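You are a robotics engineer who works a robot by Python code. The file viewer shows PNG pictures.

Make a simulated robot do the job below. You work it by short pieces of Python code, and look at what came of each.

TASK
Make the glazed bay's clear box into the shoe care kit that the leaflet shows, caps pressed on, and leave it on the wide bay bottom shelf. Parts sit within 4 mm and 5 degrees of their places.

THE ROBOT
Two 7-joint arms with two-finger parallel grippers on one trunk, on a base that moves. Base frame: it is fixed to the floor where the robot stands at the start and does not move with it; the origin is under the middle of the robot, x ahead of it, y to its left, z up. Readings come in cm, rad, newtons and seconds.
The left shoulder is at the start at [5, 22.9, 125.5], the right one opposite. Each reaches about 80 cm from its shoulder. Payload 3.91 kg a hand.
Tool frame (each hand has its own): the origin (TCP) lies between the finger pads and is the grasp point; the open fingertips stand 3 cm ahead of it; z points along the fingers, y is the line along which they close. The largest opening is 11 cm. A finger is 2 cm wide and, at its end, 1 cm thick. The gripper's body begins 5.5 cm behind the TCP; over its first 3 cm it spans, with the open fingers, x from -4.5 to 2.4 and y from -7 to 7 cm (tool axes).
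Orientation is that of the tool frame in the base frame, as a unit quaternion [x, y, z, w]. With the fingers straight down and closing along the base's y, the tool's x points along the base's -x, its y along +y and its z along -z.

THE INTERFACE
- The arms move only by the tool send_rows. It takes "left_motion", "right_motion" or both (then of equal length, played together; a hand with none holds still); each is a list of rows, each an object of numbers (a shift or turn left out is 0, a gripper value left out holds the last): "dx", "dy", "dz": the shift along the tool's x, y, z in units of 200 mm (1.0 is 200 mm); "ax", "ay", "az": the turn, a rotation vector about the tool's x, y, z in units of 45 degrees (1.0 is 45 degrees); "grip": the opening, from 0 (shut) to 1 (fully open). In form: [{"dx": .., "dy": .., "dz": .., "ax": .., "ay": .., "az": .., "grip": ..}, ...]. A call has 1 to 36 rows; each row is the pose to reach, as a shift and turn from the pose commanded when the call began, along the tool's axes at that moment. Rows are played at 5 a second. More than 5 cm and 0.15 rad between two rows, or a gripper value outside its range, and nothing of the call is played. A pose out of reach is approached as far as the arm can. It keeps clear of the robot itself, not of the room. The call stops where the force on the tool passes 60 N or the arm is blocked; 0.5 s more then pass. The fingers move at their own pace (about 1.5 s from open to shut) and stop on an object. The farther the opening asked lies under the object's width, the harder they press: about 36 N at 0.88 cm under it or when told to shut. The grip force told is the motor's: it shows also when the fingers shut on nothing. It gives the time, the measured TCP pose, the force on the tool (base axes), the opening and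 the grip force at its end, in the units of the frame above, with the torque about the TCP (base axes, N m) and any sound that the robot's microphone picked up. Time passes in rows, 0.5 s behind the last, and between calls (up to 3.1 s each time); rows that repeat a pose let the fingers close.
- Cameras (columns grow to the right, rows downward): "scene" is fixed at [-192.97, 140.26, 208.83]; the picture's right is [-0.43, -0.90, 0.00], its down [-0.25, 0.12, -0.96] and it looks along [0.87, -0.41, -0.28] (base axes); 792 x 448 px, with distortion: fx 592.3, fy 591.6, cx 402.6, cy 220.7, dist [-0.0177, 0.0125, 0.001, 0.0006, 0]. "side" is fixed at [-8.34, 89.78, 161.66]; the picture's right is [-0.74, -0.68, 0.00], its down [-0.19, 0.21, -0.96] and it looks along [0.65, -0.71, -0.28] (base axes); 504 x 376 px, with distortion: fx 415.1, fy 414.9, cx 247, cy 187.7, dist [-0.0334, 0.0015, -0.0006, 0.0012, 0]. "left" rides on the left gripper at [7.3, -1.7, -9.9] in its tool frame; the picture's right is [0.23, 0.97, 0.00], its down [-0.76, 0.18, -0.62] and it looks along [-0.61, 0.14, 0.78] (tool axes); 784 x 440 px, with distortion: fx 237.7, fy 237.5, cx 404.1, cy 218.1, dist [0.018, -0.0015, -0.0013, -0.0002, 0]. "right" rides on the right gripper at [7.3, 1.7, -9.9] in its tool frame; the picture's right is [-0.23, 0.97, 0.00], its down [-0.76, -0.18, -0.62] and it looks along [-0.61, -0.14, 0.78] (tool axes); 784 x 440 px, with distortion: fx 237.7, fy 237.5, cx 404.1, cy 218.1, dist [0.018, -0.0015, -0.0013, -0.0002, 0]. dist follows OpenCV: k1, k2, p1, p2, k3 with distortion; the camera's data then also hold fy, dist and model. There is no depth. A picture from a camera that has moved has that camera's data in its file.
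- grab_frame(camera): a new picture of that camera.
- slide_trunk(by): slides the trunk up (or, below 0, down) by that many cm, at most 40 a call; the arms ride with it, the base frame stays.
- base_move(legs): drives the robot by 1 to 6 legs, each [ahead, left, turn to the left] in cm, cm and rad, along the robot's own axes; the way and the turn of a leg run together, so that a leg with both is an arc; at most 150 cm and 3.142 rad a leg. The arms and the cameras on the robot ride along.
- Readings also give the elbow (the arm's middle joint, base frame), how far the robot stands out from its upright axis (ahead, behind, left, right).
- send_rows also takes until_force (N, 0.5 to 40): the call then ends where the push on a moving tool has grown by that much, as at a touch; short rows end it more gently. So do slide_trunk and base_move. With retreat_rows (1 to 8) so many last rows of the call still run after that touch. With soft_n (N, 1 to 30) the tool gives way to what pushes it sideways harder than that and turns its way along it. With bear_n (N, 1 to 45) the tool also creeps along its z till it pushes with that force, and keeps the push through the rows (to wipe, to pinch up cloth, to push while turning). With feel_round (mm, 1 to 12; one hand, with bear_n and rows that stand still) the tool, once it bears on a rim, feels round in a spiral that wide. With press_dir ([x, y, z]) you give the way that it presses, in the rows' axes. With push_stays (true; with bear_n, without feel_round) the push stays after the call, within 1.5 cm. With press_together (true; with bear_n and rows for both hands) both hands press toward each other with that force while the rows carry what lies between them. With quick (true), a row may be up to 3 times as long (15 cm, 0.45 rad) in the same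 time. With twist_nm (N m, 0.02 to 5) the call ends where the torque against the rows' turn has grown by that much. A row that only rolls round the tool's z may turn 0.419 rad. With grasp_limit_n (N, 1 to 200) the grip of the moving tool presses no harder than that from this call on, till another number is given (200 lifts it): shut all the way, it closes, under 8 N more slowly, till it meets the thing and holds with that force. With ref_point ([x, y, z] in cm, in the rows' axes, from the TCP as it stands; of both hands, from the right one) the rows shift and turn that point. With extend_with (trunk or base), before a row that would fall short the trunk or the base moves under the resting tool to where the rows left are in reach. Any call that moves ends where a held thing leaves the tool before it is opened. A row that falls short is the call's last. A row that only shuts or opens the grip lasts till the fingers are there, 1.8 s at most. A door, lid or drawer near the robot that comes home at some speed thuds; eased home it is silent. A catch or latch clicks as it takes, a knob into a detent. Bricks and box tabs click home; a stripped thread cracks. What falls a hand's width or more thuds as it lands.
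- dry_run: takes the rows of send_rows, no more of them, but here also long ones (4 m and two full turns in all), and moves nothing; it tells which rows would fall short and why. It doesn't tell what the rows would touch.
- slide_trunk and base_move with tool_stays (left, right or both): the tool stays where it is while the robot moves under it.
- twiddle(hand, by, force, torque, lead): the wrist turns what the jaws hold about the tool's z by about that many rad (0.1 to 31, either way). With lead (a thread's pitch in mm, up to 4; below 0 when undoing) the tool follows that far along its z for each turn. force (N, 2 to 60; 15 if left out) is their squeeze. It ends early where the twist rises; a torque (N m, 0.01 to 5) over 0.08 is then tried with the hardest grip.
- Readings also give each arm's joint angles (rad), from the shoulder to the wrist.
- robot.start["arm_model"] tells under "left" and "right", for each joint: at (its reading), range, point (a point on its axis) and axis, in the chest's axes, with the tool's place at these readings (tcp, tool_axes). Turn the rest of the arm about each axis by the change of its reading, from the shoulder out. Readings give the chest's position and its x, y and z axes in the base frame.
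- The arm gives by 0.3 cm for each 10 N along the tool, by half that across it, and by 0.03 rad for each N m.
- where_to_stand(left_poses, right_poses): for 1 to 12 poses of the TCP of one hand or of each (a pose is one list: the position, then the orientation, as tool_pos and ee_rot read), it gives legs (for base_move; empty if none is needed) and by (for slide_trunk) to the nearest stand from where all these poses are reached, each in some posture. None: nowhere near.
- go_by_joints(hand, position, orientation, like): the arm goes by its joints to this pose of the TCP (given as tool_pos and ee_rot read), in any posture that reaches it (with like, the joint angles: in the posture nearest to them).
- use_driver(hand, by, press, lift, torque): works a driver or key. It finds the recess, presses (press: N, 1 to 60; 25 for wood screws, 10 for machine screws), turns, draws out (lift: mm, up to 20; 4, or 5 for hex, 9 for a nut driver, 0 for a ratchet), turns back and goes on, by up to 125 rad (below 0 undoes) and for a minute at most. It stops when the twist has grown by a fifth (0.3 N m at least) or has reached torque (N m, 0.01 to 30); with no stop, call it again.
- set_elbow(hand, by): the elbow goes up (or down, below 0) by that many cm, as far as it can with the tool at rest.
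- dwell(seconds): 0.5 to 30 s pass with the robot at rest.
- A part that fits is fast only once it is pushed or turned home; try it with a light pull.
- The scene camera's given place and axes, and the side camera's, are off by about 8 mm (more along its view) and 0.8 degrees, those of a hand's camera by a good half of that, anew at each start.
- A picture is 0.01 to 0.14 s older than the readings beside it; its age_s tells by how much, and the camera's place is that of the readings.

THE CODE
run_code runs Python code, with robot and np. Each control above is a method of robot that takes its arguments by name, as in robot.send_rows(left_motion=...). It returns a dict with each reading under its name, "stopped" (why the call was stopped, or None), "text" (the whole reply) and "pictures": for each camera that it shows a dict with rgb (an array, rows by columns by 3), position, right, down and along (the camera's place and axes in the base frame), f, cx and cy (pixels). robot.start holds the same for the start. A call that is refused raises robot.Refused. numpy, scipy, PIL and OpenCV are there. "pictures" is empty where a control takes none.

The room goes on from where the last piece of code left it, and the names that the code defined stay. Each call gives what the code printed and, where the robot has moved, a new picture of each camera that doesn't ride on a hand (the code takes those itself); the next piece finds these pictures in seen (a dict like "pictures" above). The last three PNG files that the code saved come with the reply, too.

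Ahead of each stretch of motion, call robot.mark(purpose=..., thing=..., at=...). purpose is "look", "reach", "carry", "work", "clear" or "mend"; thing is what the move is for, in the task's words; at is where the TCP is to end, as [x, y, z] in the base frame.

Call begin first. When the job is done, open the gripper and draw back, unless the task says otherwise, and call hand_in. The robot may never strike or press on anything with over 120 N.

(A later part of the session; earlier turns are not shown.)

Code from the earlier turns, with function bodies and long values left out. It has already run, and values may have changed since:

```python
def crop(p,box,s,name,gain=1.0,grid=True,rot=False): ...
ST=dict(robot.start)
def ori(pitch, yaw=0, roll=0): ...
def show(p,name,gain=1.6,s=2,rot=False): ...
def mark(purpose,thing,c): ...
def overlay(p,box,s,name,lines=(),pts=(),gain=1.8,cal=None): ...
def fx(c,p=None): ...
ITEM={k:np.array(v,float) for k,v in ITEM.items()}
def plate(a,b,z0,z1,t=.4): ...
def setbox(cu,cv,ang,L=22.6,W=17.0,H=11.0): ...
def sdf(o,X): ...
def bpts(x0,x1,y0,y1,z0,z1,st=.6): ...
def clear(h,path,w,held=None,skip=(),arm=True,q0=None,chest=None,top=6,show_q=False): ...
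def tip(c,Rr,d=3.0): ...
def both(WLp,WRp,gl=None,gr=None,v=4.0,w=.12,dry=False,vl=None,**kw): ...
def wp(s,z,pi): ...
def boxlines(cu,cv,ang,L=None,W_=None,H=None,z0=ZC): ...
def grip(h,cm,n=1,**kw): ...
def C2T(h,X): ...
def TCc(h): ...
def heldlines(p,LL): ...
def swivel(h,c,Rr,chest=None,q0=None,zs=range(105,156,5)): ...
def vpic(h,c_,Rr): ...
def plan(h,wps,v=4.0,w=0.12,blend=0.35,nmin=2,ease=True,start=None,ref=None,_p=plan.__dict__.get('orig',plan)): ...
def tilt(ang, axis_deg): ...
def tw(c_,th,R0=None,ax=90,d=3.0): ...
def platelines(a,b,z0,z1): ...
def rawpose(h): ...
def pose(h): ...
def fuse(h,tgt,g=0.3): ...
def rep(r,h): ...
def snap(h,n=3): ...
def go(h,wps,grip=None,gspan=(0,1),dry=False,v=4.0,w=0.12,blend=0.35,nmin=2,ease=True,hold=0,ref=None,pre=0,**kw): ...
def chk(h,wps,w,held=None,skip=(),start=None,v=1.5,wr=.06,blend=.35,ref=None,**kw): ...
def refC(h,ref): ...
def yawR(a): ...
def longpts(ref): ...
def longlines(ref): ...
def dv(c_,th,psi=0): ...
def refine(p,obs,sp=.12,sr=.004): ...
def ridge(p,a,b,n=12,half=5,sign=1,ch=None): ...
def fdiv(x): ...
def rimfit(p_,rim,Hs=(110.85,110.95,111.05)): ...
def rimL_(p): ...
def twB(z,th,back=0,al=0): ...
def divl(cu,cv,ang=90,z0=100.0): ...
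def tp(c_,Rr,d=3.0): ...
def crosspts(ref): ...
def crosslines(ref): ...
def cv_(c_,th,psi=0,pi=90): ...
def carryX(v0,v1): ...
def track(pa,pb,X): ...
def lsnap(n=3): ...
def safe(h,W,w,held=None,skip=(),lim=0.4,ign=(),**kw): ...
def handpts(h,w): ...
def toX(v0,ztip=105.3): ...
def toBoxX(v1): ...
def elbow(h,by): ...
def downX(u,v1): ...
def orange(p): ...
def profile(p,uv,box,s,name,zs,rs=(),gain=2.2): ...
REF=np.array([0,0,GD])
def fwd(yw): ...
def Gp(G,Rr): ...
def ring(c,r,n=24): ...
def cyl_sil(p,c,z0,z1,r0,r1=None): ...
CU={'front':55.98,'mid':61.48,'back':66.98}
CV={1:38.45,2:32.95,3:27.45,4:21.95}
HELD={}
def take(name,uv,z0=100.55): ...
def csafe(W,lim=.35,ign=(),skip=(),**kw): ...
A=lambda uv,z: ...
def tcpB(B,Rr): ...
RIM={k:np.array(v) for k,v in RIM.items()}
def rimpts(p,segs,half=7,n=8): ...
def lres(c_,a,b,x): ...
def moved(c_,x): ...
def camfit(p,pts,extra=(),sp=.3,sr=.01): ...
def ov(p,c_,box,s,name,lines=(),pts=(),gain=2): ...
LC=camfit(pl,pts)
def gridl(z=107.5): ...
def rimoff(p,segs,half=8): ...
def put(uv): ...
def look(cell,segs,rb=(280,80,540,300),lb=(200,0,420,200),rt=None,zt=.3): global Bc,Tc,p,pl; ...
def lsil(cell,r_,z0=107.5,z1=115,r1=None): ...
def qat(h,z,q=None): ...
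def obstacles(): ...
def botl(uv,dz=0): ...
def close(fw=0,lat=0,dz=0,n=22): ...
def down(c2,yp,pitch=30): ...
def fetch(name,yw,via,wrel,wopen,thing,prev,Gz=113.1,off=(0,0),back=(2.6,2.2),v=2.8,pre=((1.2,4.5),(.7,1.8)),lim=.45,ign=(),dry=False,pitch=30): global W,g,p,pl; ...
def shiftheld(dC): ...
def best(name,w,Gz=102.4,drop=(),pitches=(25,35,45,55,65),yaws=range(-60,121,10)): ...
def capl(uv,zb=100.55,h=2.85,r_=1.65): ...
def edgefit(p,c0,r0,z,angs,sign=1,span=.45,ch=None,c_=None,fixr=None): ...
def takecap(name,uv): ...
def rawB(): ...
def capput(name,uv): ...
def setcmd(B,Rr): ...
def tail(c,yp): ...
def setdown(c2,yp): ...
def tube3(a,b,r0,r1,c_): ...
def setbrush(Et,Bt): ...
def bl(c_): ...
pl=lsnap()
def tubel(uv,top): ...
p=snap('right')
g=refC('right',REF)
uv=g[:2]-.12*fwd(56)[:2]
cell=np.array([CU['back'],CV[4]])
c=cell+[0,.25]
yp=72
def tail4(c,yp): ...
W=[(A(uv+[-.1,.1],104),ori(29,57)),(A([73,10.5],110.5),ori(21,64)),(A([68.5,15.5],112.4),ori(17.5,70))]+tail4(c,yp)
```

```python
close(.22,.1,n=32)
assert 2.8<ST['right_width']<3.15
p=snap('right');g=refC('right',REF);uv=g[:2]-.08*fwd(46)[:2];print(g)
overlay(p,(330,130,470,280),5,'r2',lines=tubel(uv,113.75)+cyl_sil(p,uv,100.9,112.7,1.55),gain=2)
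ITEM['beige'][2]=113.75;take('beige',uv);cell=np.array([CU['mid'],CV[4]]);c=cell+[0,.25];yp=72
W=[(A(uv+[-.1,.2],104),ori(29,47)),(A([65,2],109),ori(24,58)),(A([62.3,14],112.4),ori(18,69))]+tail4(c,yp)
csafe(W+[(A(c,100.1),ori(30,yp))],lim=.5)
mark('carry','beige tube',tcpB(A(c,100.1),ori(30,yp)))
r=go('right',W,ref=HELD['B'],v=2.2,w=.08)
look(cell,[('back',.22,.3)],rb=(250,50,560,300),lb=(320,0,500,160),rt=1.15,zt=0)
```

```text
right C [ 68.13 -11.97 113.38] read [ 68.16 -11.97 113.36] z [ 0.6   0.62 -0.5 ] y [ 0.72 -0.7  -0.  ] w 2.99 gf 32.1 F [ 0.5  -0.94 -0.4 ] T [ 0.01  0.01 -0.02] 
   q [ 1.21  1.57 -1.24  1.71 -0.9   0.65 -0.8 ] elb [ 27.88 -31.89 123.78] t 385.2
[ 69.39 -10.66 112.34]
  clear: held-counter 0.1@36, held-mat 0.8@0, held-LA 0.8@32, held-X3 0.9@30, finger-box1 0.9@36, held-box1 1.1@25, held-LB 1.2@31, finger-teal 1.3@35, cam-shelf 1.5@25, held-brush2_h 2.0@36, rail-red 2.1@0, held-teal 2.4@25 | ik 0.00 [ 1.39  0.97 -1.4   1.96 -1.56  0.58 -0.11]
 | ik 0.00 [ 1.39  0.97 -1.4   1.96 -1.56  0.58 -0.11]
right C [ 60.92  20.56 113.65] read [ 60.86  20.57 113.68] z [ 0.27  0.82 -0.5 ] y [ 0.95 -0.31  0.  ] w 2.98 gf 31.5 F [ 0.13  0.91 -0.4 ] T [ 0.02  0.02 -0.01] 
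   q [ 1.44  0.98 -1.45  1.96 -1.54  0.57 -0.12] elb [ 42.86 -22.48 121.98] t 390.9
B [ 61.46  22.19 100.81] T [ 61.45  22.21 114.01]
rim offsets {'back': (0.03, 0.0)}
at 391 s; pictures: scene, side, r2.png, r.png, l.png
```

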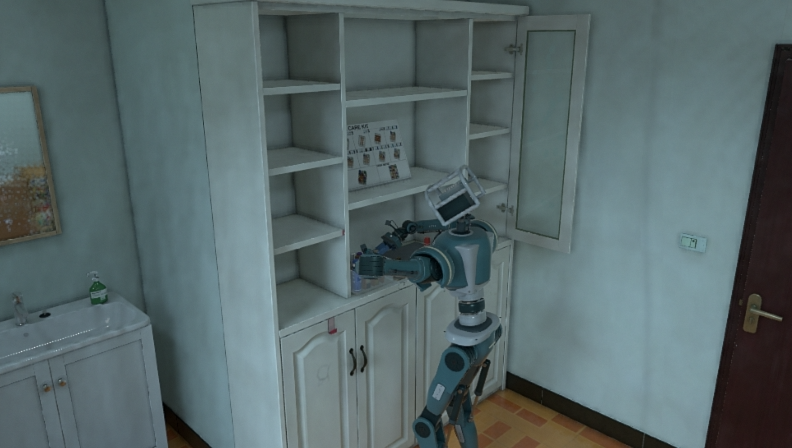

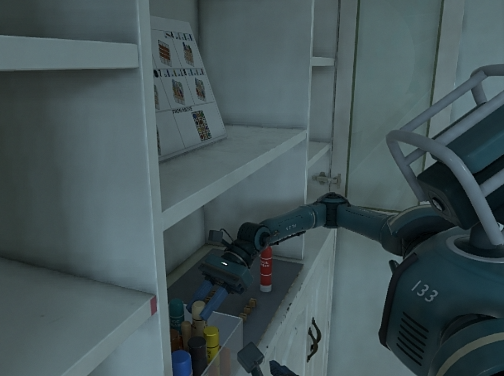

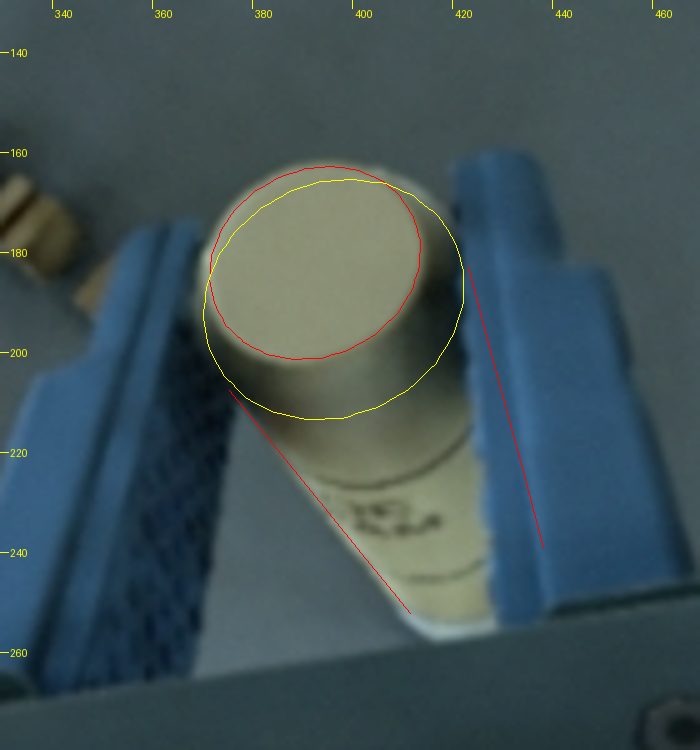

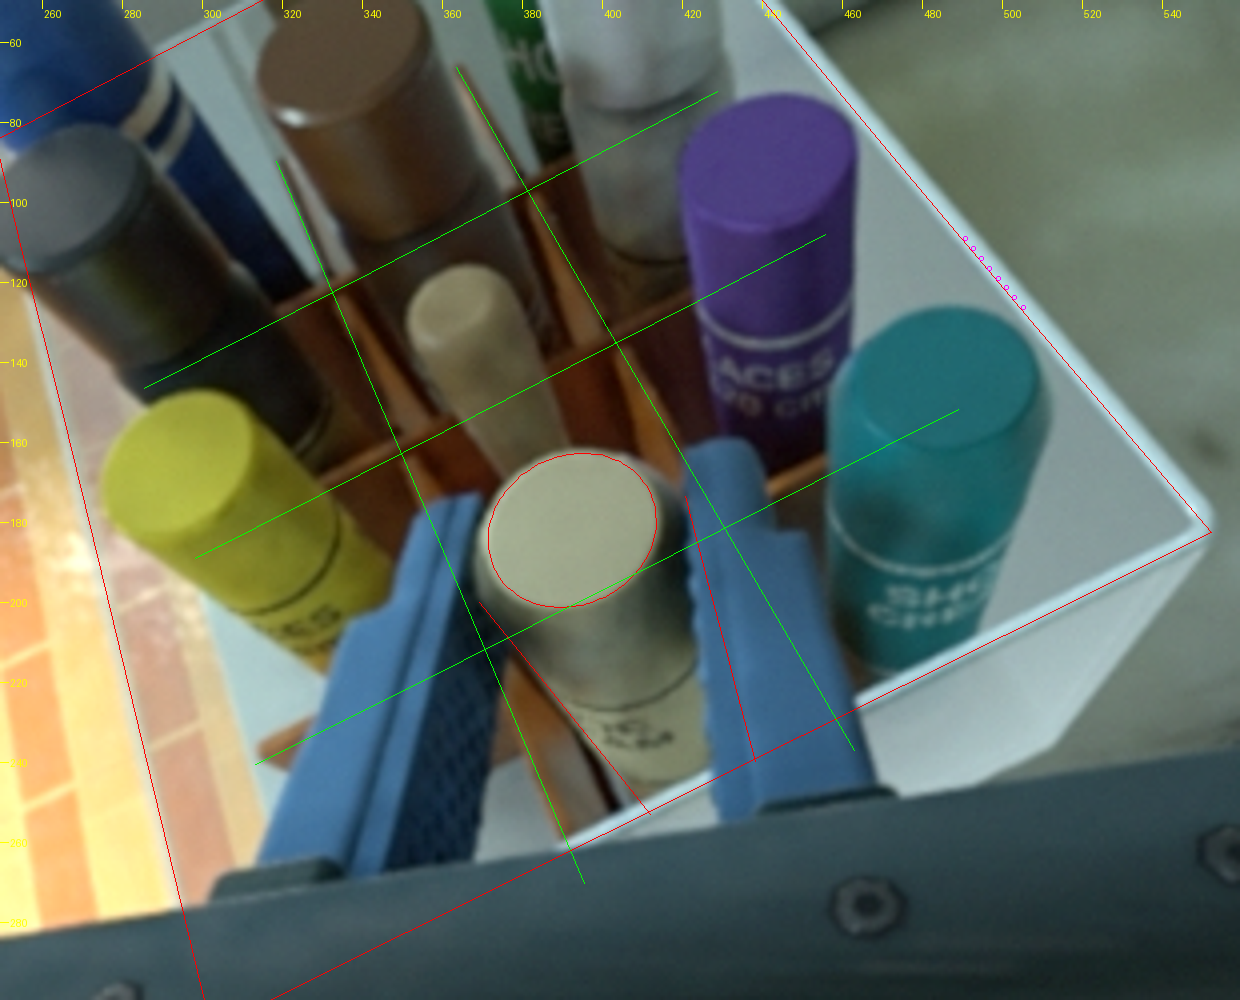

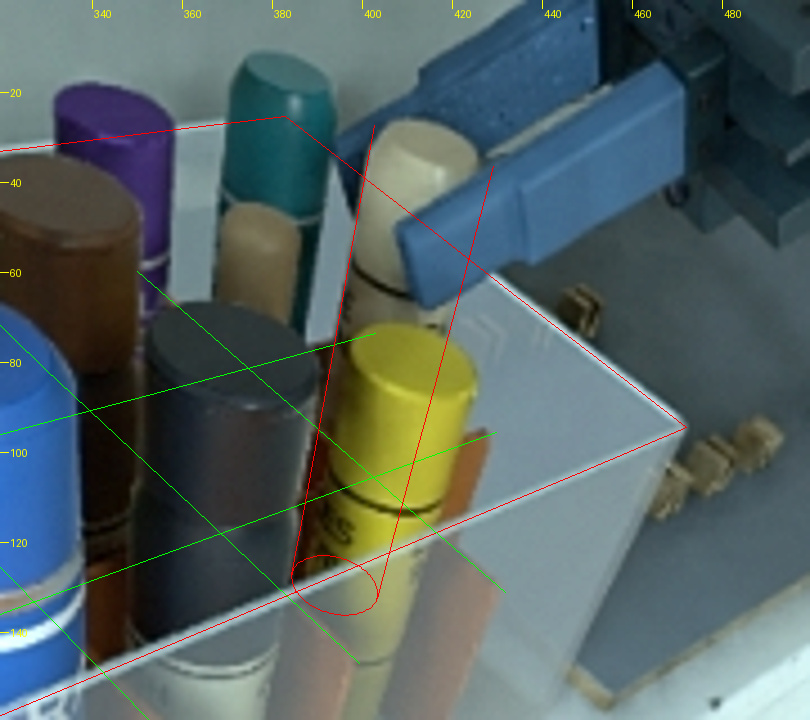

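```python
setdown([61.5,22.15],yp)
put(cell);ITEM['red'][2]=113.75
fetch('red',36,[(A([58.5,5],117.5),ori(30,56))],3.8,4.7,'red tube','beige tube',Gz=112.95,back=(2.5,2.8),pre=((1.2,4.5),(.7,1.8)),v=2.8,lim=.4,ign=('finger-teal',),off=(.05,0))
overlay(p,(300,100,520,290),5,'r',lines=tubel(g,113.75)+cyl_sil(p,g,100.9,112.7,1.55),gain=2)
ov(pl,LC,(320,0,500,160),5,'l',lines=lsil(cell,1.55,107,112.6)+lsil([CU['back'],CV[4]],1.55,107,112.6)+list(RIM.values()))
```

```text
right C [ 60.89  20.47 112.96] read [ 60.73  20.4  112.97] z [ 0.27  0.82 -0.5 ] y [ 0.95 -0.31  0.  ] w 2.98 gf 32.1 F [0.35 0.08 0.8 ] T [0.02 0.   0.02] 
   q [ 1.42  0.98 -1.45  1.96 -1.54  0.55 -0.13] elb [ 43.02 -22.29 121.79] t 392.3
  >> stopped in row 4 (right hand): the force on the tool changed by as much as was asked; the commanded pose now lies on the row's line, as far along as the tool got
B [ 61.44  22.12 100.13]
  clear: finger-beige 0.2@0, finger-teal 0.9@0, finger-box1 1.0@0, finger-brush2 3.1@0, finger-yellow 3.1@0, finger-LB 3.4@0, finger-LA 3.4@0, finger-X3 3.9@0, rail-box1 4.3@0, finger-box0 4.3@0, finger-purple 4.4@0, rail-box0 4.4@0 | ik 0.00 [ 1.46  1.06 -1.41  2.01 -1.45  0.61 -0.17]
 | ik 0.00 [ 1.46  1.06 -1.41  2.01 -1.45  0.61 -0.17]
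  clear: finger-teal 0.5@0, finger-beige 0.7@0, finger-red 0.8@25, finger-box1 1.0@0, finger-yellow 2.8@0, finger-brush2 3.3@0, finger-LB 3.6@0, finger-LA 3.6@0, finger-box0 4.0@0, finger-X3 4.1@0, finger-purple 4.5@0, rail-box1 4.5@0 | ik 0.00 [ 1.47  1.96 -1.53  2.24 -1.32  0.47 -0.29]
 | ik 0.00 [ 1.47  1.96 -1.53  2.24 -1.32  0.47 -0.29]
right C [ 60.89  20.47 112.96] read [ 60.73  20.41 112.97] z [ 0.27  0.82 -0.5 ] y [ 0.95 -0.31  0.  ] w 3.78 gf 0.1 F [ 0.54  0.01 -0.7 ] T [-0.   -0.01 -0.01] 
   q [ 1.42  0.98 -1.45  1.96 -1.54  0.55 -0.12] elb [ 43.02 -22.29 121.79] t 392.9
right C [ 56.57 -10.96 113.99] read [ 56.51 -10.89 113.98] z [ 0.7   0.51 -0.5 ] y [ 0.59 -0.81 -0.  ] w 4.69 gf 0.1 F [-0.02  0.22 -0.7 ] T [ 0.04  0.04 -0.03] 
   q [ 1.44  1.96 -1.5   2.24 -1.32  0.47 -0.29] elb [ 16.05 -32.85 125.46] t 396.6
[ 58.04  -9.89 112.94]
at 397 s; pictures: scene, side, r.png, l.png
```

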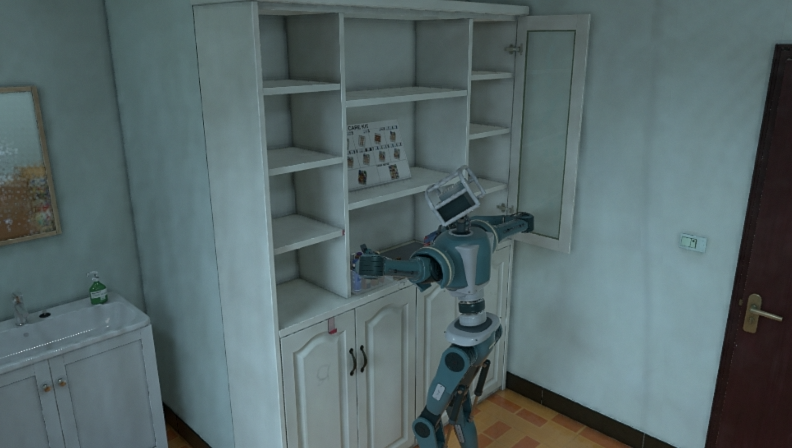

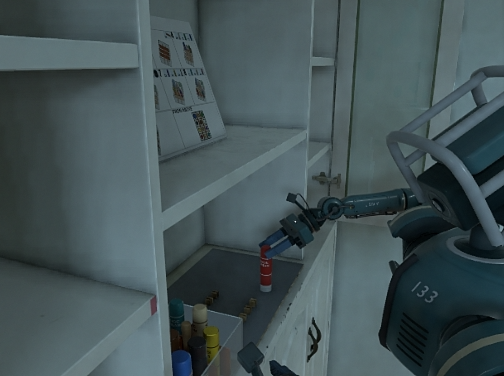

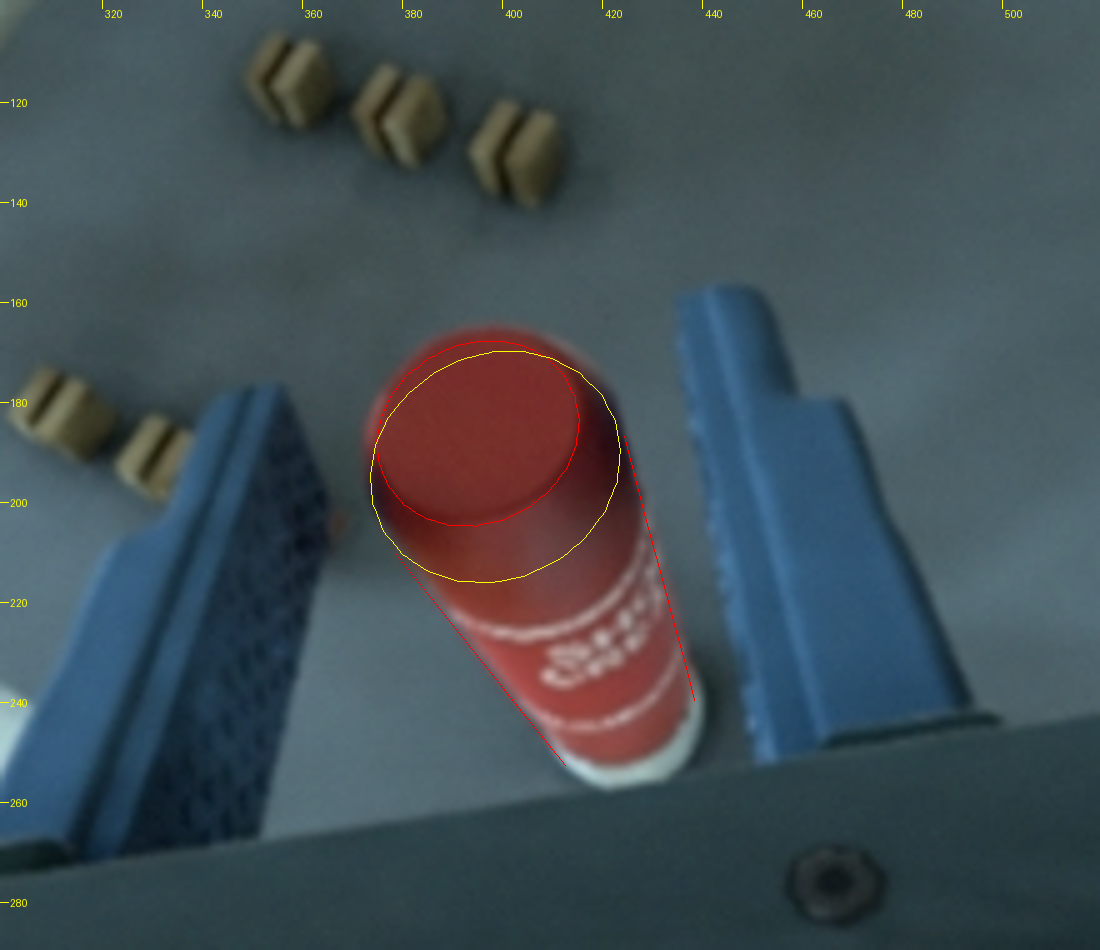

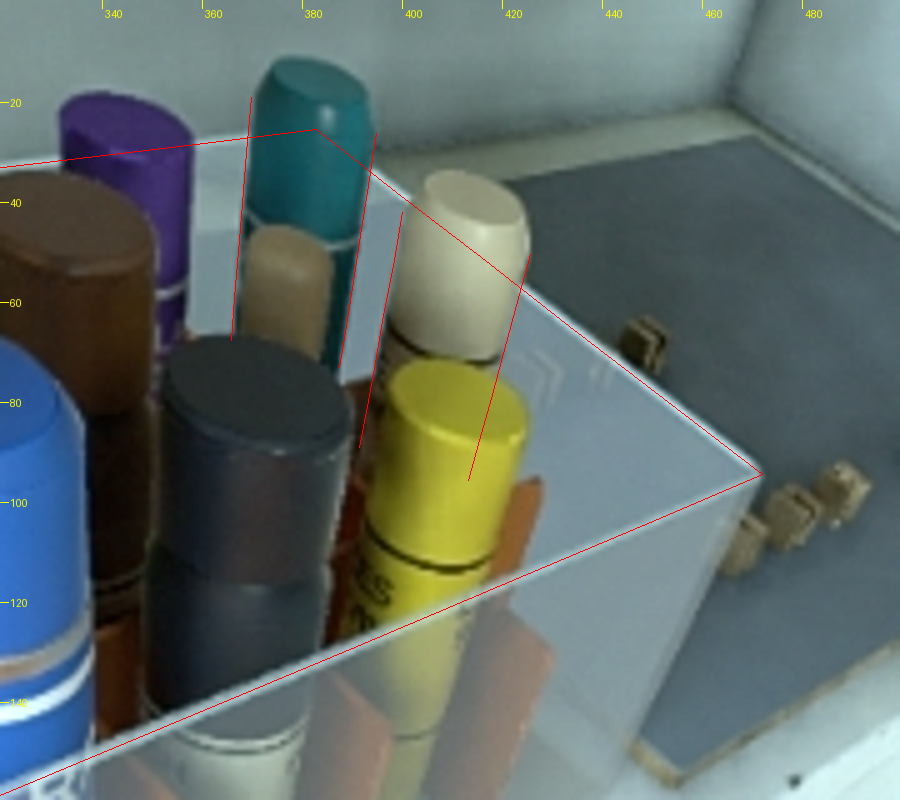

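```python
close(.17,0,n=32)
assert 2.8<ST['right_width']<3.15
p=snap('right');g=refC('right',REF);uv=g[:2]-.09*fwd(36)[:2];print(g)
overlay(p,(330,130,470,280),5,'r2',lines=tubel(uv,113.75)+cyl_sil(p,uv,100.9,112.7,1.55),gain=2)
take('red',uv);cell=np.array([CU['front'],CV[4]]);c=cell+[0,.25];yp=68
W=[(A(uv+[0,.2],104),ori(29,38)),(A([57.3,2],109),ori(24,54)),(A([56.2,14],112.4),ori(17.5,66))]+tail4(c,yp)
csafe(W+[(A(c,100.1),ori(30,yp))],lim=.15)
mark('carry','red tube',tcpB(A(c,100.1),ori(30,yp)))
r=go('right',W,ref=HELD['B'],v=2.2,w=.08)
look(cell,[('back',.16,.24)],rb=(290,40,620,300),lb=(340,0,520,180),rt=1.15,zt=0)
```

```text
right C [ 56.7  -10.86 114.  ] read [ 56.69 -10.86 114.02] z [ 0.7   0.51 -0.5 ] y [ 0.59 -0.81 -0.  ] w 2.97 gf 31.8 F [-0.33  0.55  0.1 ] T [0.   0.01 0.03] 
   q [ 1.43  1.95 -1.5   2.24 -1.32  0.47 -0.27] elb [ 16.09 -33.   125.51] t 397.7
[ 58.17  -9.79 112.95]
  clear: held-counter 0.1@35, finger-box0 0.5@35, held-mat 0.8@0, held-X3 0.9@29, held-LB 0.9@31, cam-shelf 1.0@24, held-box1 1.1@24, held-box0 1.1@29, finger-beige 1.2@35, finger-box1 1.4@35, finger-yellow 2.1@35, held-yellow 2.2@27 | ik 0.00 [ 1.5   1.04 -1.53  2.22 -1.95  0.56  0.38]
 | ik 0.00 [ 1.5   1.04 -1.53  2.22 -1.95  0.56  0.38]
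right C [ 55.39  -0.84 121.96] read [ 55.29  -0.84 122.06] z [ 0.54  0.73 -0.41] y [ 0.8 -0.6 -0. ] w 0.09 gf 0.1 F [-0.81  0.41  0.  ] T [ 0.02 -0.03 -0.03] 
   q [ 1.5   1.76 -1.29  2.28 -1.13  0.6  -0.33] elb [ 21.99 -33.19 124.84] t 400.0
  >> stopped in row 10 (right hand): the held thing left the tool; the commanded pose is now the measured one
B [ 57.26   1.67 108.77] T [ 56.43   0.56 121.9 ]
rim offsets {'back': (0.13, 0.05)}
at 404 s; pictures: scene, side, r2.png, r.png, l.png
```

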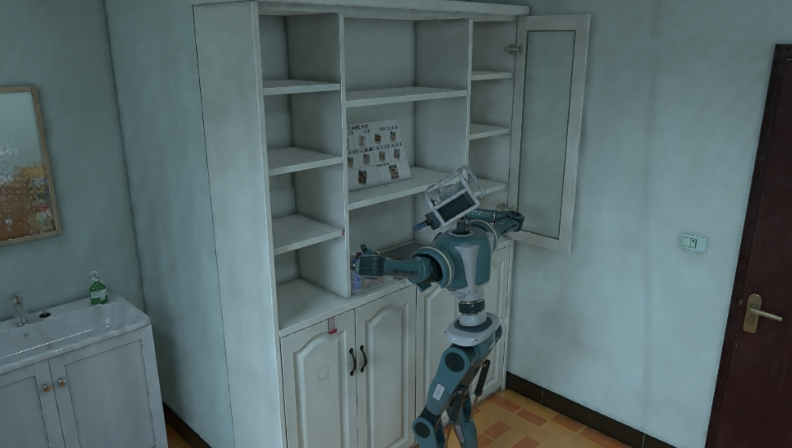

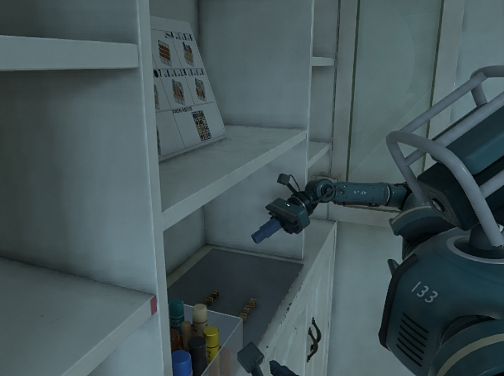

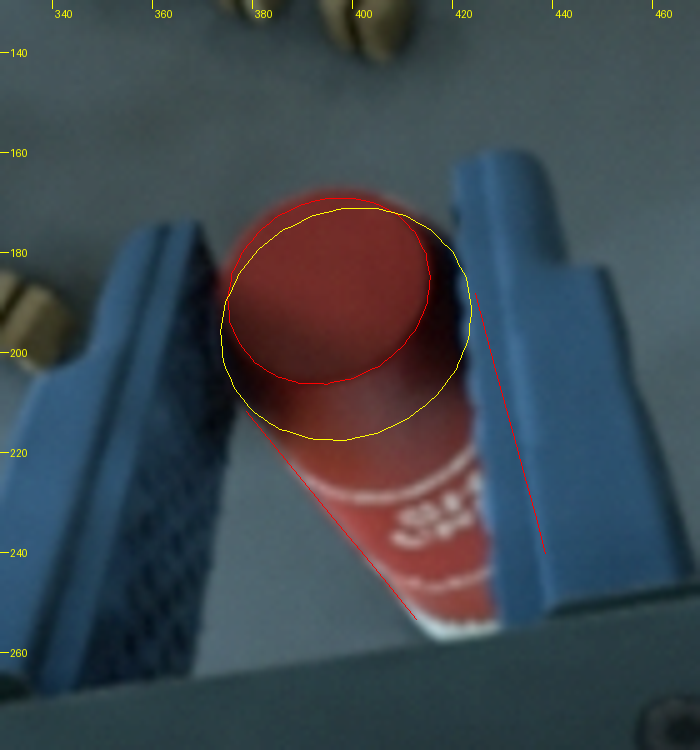

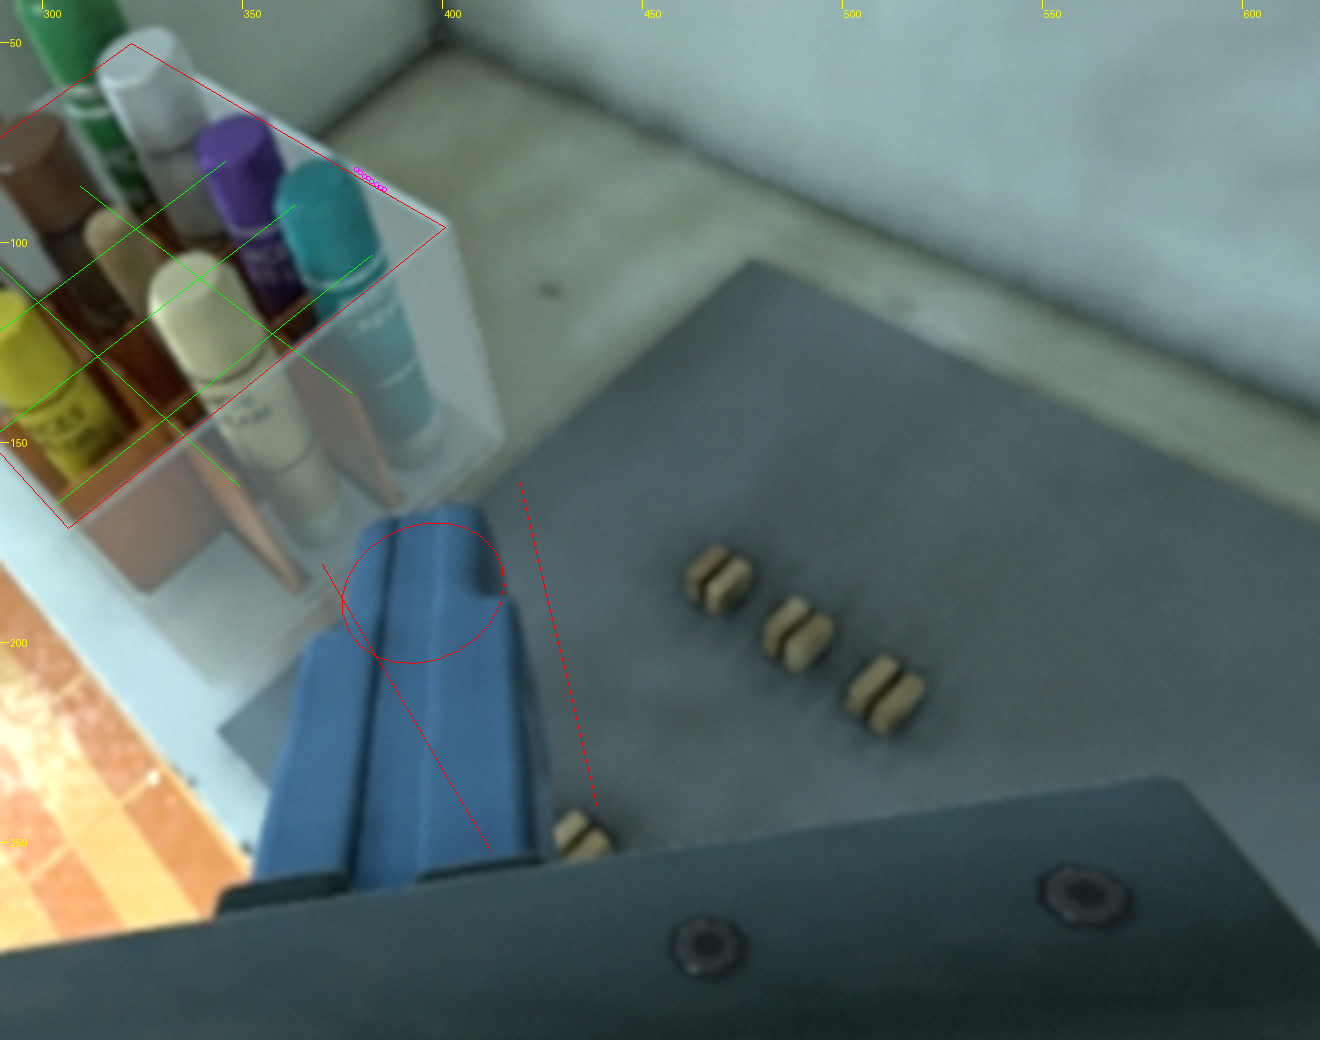

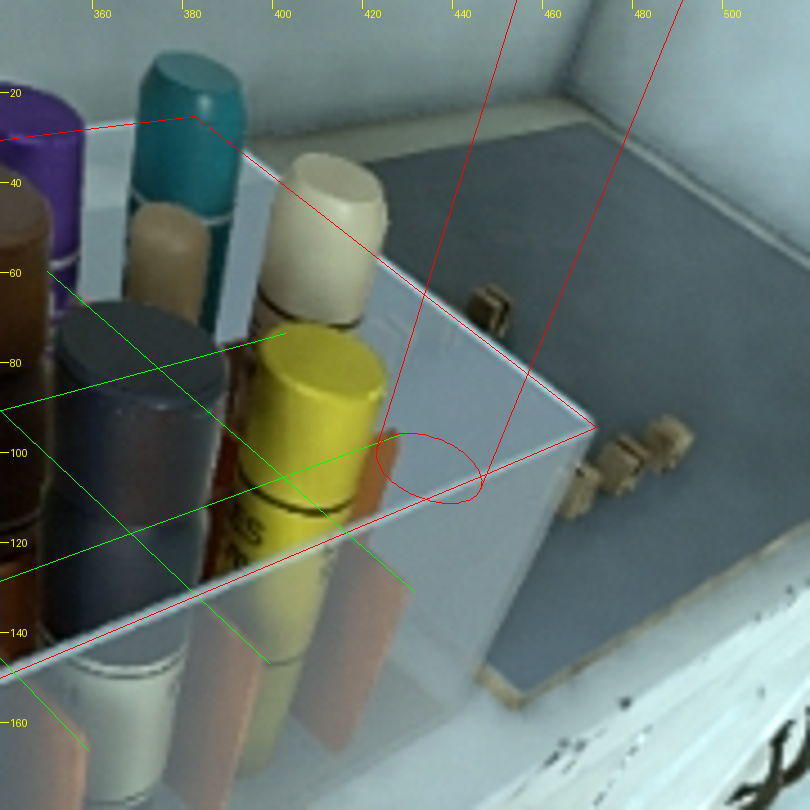

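```python
print(r['text'])
sc=fx('scene');crop(sc,(330,300,620,448),5,'sc',2.0)
pl=lsnap();show(pl,'l',gain=1.6,s=1.8)
p=snap('right');show(p,'r',gain=1.6,s=1.8)
```

```text
t: 400.0
left_tool_pos: [25.9, 54.16, 116.32]
left_ee_rot: [0.793, -0.188, 0.563, 0.137]
left_force: [-0.6, 0.0, 0.2]
left_ft_torque: [0.06, 0.01, -0.01]
left_width: 11.0
left_grip_force: 0.0
left_joint angles: [-0.38, 1.943, 0.182, 2.426, 0.684, 0.115, -2.217]
left_elbow: [-16.41, 70.5, 134.44]
right_tool_pos: [52.08, 18.58, 122.06]
right_ee_rot: [0.671, 0.506, 0.434, -0.325]
right_force: [-0.9, 0.1, 0.0]
right_ft_torque: [0.03, -0.02, -0.03]
right_width: 0.09
right_grip_force: 0.1
right_joint angles: [1.504, 1.759, -1.295, 2.279, -1.127, 0.604, -0.325]
right_elbow: [32.22, -23.39, 124.84]
right joints allow a turn about the tool's z of: [5.236, -2.618]
trunk travel left (down, up): [-46.2, 4.1]
robot x, y, heading: [2.22, 21.16, 0.573]
stands out: [45.1, 29.5, 58.9, 60.0]
chest position: [2.11, 20.98, 124.22]
chest axes: [[0.841, 0.5411, 0.0007], [-0.5411, 0.841, 0.0004], [-0.0004, -0.0007, 1.0]]
stopped in row 10 (right hand): the held thing left the tool; the commanded pose is now the measured one
at 404 s; pictures: sc.png, l.png, r.png
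```

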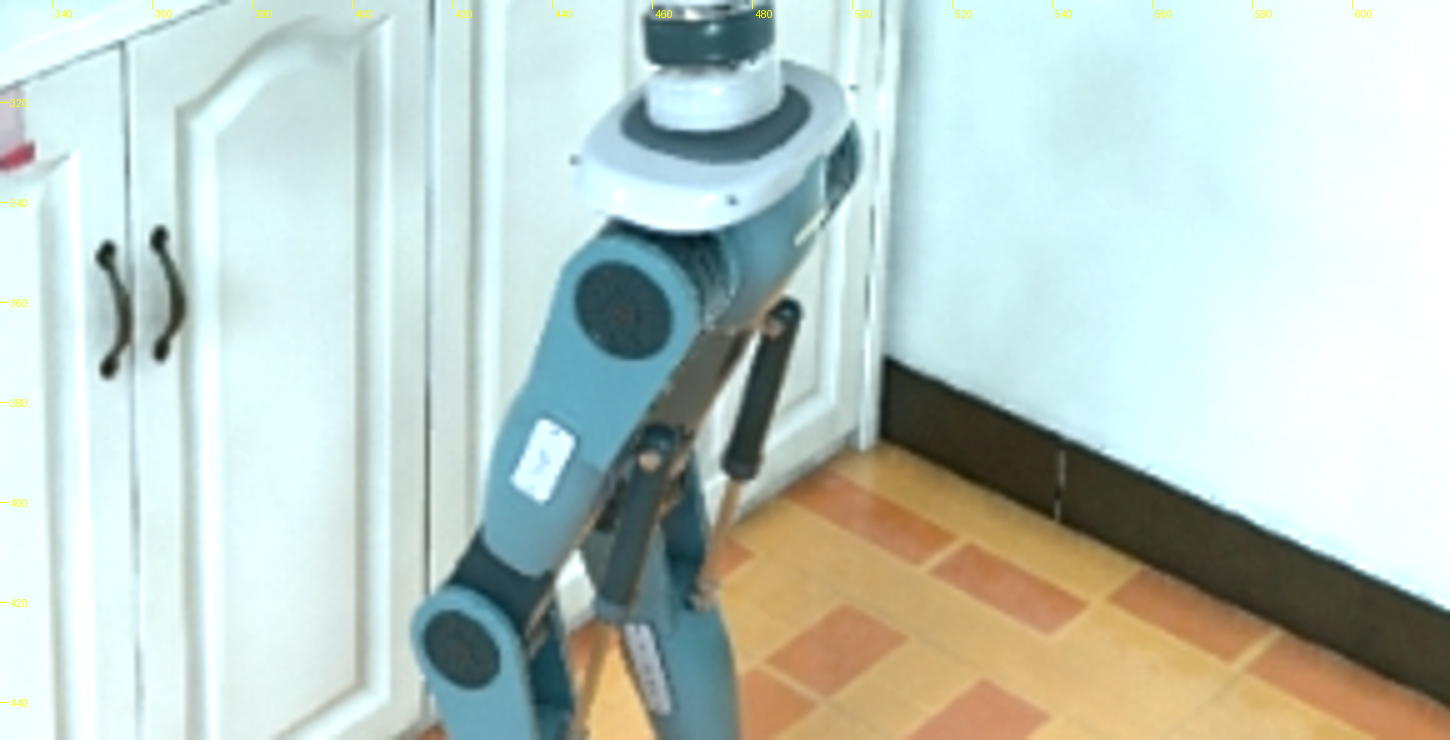

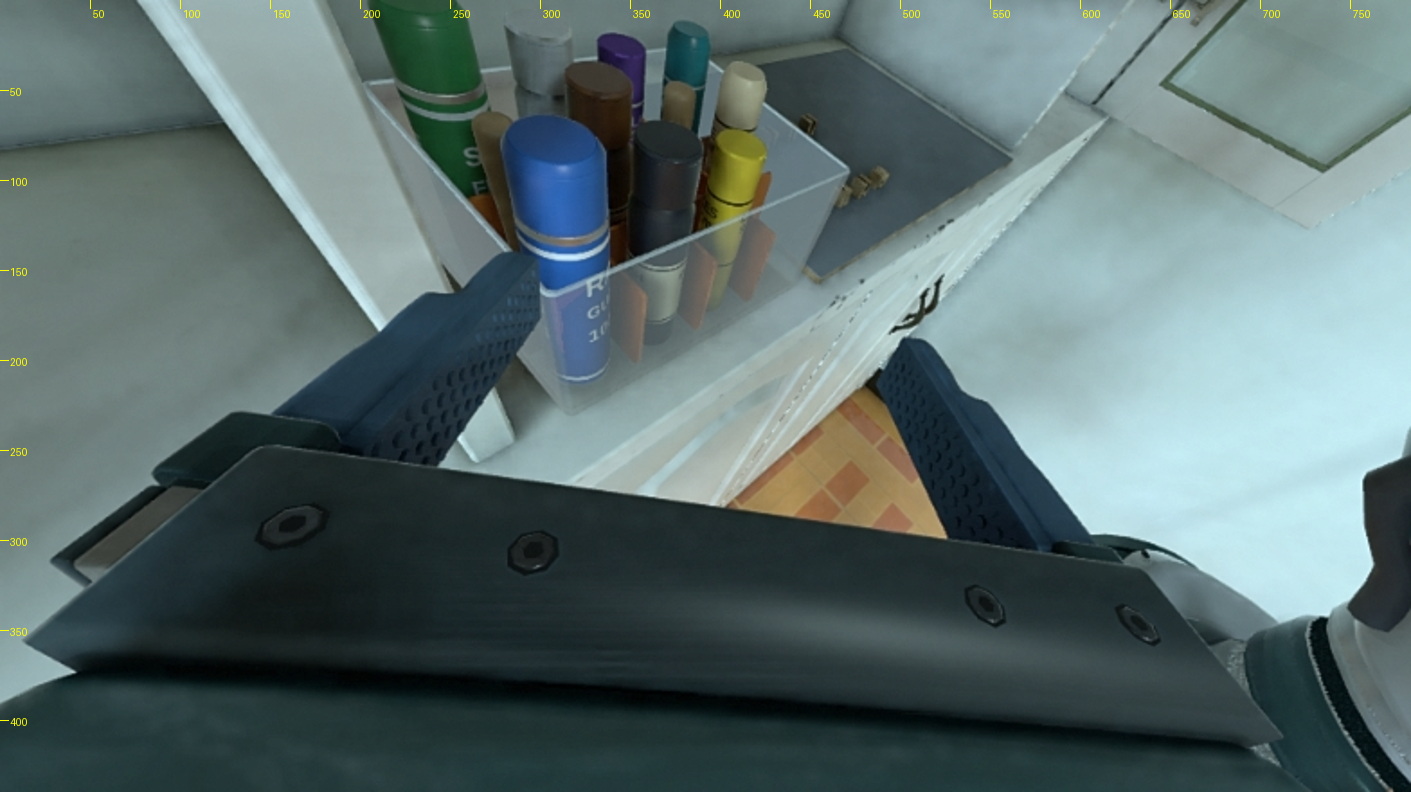

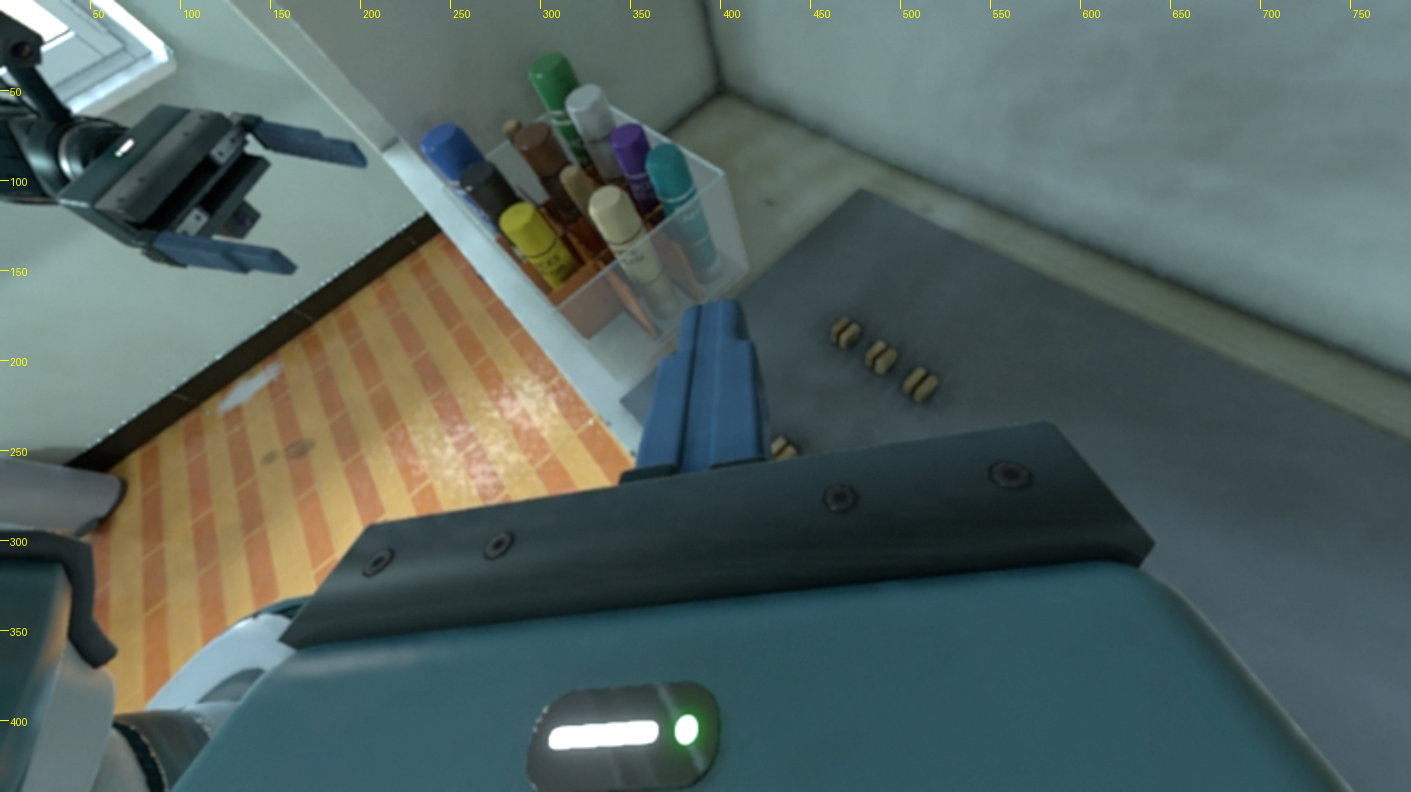

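```python
ps=fx('scene');pd_=fx('side');pr=snap('right');pl=snap('left')
show(ps,'a',1.2,2);show(pd_,'b',1.2,2);show(pr,'c',1.6,2)
print(robot.dwell.__doc__ if hasattr(robot.dwell,'__doc__') else '')
print({k:v for k,v in ST.items() if k not in ('pictures','text')})
print(ST.get('text'))
```

```text
None
{'stopped': 'stopped in row 10 (right hand): the held thing left the tool; the commanded pose is now the measured one', 't': 400.0, 'left_tool_pos': [25.9, 54.16, 116.32], 'left_ee_rot': [0.793, -0.188, 0.563, 0.137], 'left_force': [-0.6, 0.0, 0.2], 'left_ft_torque': [0.06, 0.01, -0.01], 'left_width': 11.0, 'left_grip_force': 0.0, 'left_joint angles': [-0.38, 1.943, 0.182, 2.426, 0.684, 0.115, -2.217], 'left_elbow': [-16.41, 70.5, 134.44], 'right_tool_pos': [52.08, 18.58, 122.06], 'right_ee_rot': [0.671, 0.506, 0.434, -0.325], 'right_force': [-0.9, 0.1, 0.0], 'right_ft_torque': [0.03, -0.02, -0.03], 'right_width': 0.09, 'right_grip_force': 0.1, 'right_joint angles': [1.504, 1.759, -1.295, 2.279, -1.127, 0.604, -0.325], 'right_elbow': [32.22, -23.39, 124.84], 'trunk travel left (down, up)': [-46.2, 4.1], 'robot x, y, heading': [2.22, 21.16, 0.573], 'stands out': [45.1, 29.5, 58.9, 60.0], 'chest position': [2.11, 20.98, 124.22], 'chest axes': [[0.841, 0.5411, 0.0007], [-0.5411, 0.841, 0.0004], [-0.0004, -0.0007, 1.0]], 'arm_model': {'left': {'at': [-0.27454, 2.30959, 0.84422, 1.89944, 2.39267, -1.69454, 0.80495], 'range': [[-1.15192, 2.96706], [-0.40143, 2.56563], [-2.56563, 2.56563], [0.03491, 2.51327], [-2.86234, 2.86234], [-2.00713, 2.00713], [-3.00197, 3.00197]], 'point': [[5.0, 16.46, 0.0], [5.0, 22.9, 0.0], [6.7, 29.78, 6.03], [12.24, 44.81, 20.8], [19.7, 39.02, 23.44], [33.74, 24.44, 25.96], [33.74, 24.44, 20.46]], 'axis': [[0.0, -1.0, 0.0], [0.9625, 0.0, -0.2711],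 [-0.1826, -0.7393, -0.6482], [0.5863, 0.4474, -0.6754], [-0.6881, 0.715, -0.1238], [-0.7205, -0.6935, -0.0003], [-0.0004, 0.0001, 1.0]], 'slides': [False, False, False, False, False, False, False], 'tcp': [33.74, 24.43, 6.96], 'tool_axes': [[-1.0, -0.0005, -0.0004], [-0.0005, 1.0, -0.0001], [0.0004, -0.0001, -1.0]]}, 'right': {'at': [1.97083, 0.44192, -1.20393, 1.78233, -1.06133, 1.98357, -1.62281], 'range': [[-1.15192, 2.96706], [-0.40143, 2.56563], [-2.56563, 2.56563], [0.03491, 2.51327], [-2.86234, 2.86234], [-2.00713, 2.00713], [-3.00197, 3.00197]], 'point': [[5.0, -16.46, 0.0], [5.0, -22.9, 0.0], [12.74, -26.88, 3.27], [31.27, -34.47, 11.88], [33.45, -26.17, 16.63], [34.43, -7.51, 24.81], [34.43, -7.51, 19.31]], 'axis': [[0.0, -1.0, 0.0], [0.3894, 0.0, -0.9211], [0.8326, -0.4277, 0.352], [-0.5048, -0.3243, 0.8], [0.0481, 0.9148, 0.4011], [-0.9986, 0.0522, 0.0007], [-0.0007, 0.0001, -1.0]], 'slides': [False, False, False, False, False, False, False], 'tcp': [34.42, -7.51, 5.81], 'tool_axes': [[-1.0, 0.0002, 0.0007], [0.0002, 1.0, 0.0001], [-0.0007, 0.0001, -1.0]]}}, "left joints allow a turn about the tool's z of": [2.269, -5.76], "right joints allow a turn about the tool's z of": [5.236, -2.618], 'left_mean force': [0.05, 0.15, 0.18], 'right_mean force': [0.23, 0.12, -0.2], 'stopped in row 5 (right hand)': "the force on the tool changed by as much as was asked; the commanded pose now lies on the row's line, as far along as the tool got", 'stopped in row 7 (right hand)': "the force on the tool changed by as much as was asked; the commanded pose now lies on the row's line, as far along as the tool got", 'stopped in row 6 (right hand)': "the force on the tool changed by as much as was asked; the commanded pose now lies on the row's line, as far along as the tool got",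 'stopped in row 17 (right hand)': "the force on the tool changed by as much as was asked; the commanded pose now lies on the row's line, as far along as the tool got", 'stopped in row 12 (right hand)': "the force on the tool changed by as much as was asked; the commanded pose now lies on the row's line, as far along as the tool got", 'heard': 'snap', 'stopped in row 3 (right hand)': "the force on the tool changed by as much as was asked; the commanded pose now lies on the row's line, as far along as the tool got", 'stopped in row 4 (right hand)': "the force on the tool changed by as much as was asked; the commanded pose now lies on the row's line, as far along as the tool got", 'stopped in row 8 (right hand)': 'the held thing left the tool; the commanded pose is now the measured one', 'stopped in row 10 (right hand)': 'the held thing left the tool; the commanded pose is now the measured one'}
t: 400.0
left_tool_pos: [25.9, 54.16, 116.32]
left_ee_rot: [0.793, -0.188, 0.563, 0.137]
left_force: [-0.6, 0.0, 0.2]
left_ft_torque: [0.06, 0.01, -0.01]
left_width: 11.0
left_grip_force: 0.0
left_joint angles: [-0.38, 1.943, 0.182, 2.426, 0.684, 0.115, -2.217]
left_elbow: [-16.41, 70.5, 134.44]
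right_tool_pos: [52.08, 18.58, 122.06]
right_ee_rot: [0.671, 0.506, 0.434, -0.325]
right_force: [-0.9, 0.1, 0.0]
right_ft_torque: [0.03, -0.02, -0.03]
right_width: 0.09
right_grip_force: 0.1
right_joint angles: [1.504, 1.759, -1.295, 2.279, -1.127, 0.604, -0.325]
right_elbow: [32.22, -23.39, 124.84]
right joints allow a turn about the tool's z of: [5.236, -2.618]
trunk travel left (down, up): [-46.2, 4.1]
robot x, y, heading: [2.22, 21.16, 0.573]
stands out: [45.1, 29.5, 58.9, 60.0]
chest position: [2.11, 20.98, 124.22]
chest axes: [[0.841, 0.5411, 0.0007], [-0.5411, 0.841, 0.0004], [-0.0004, -0.0007, 1.0]]
stopped in row 10 (right hand): the held thing left the tool; the commanded pose is now the measured one
at 404 s; pictures: a.png, b.png, c.png
```

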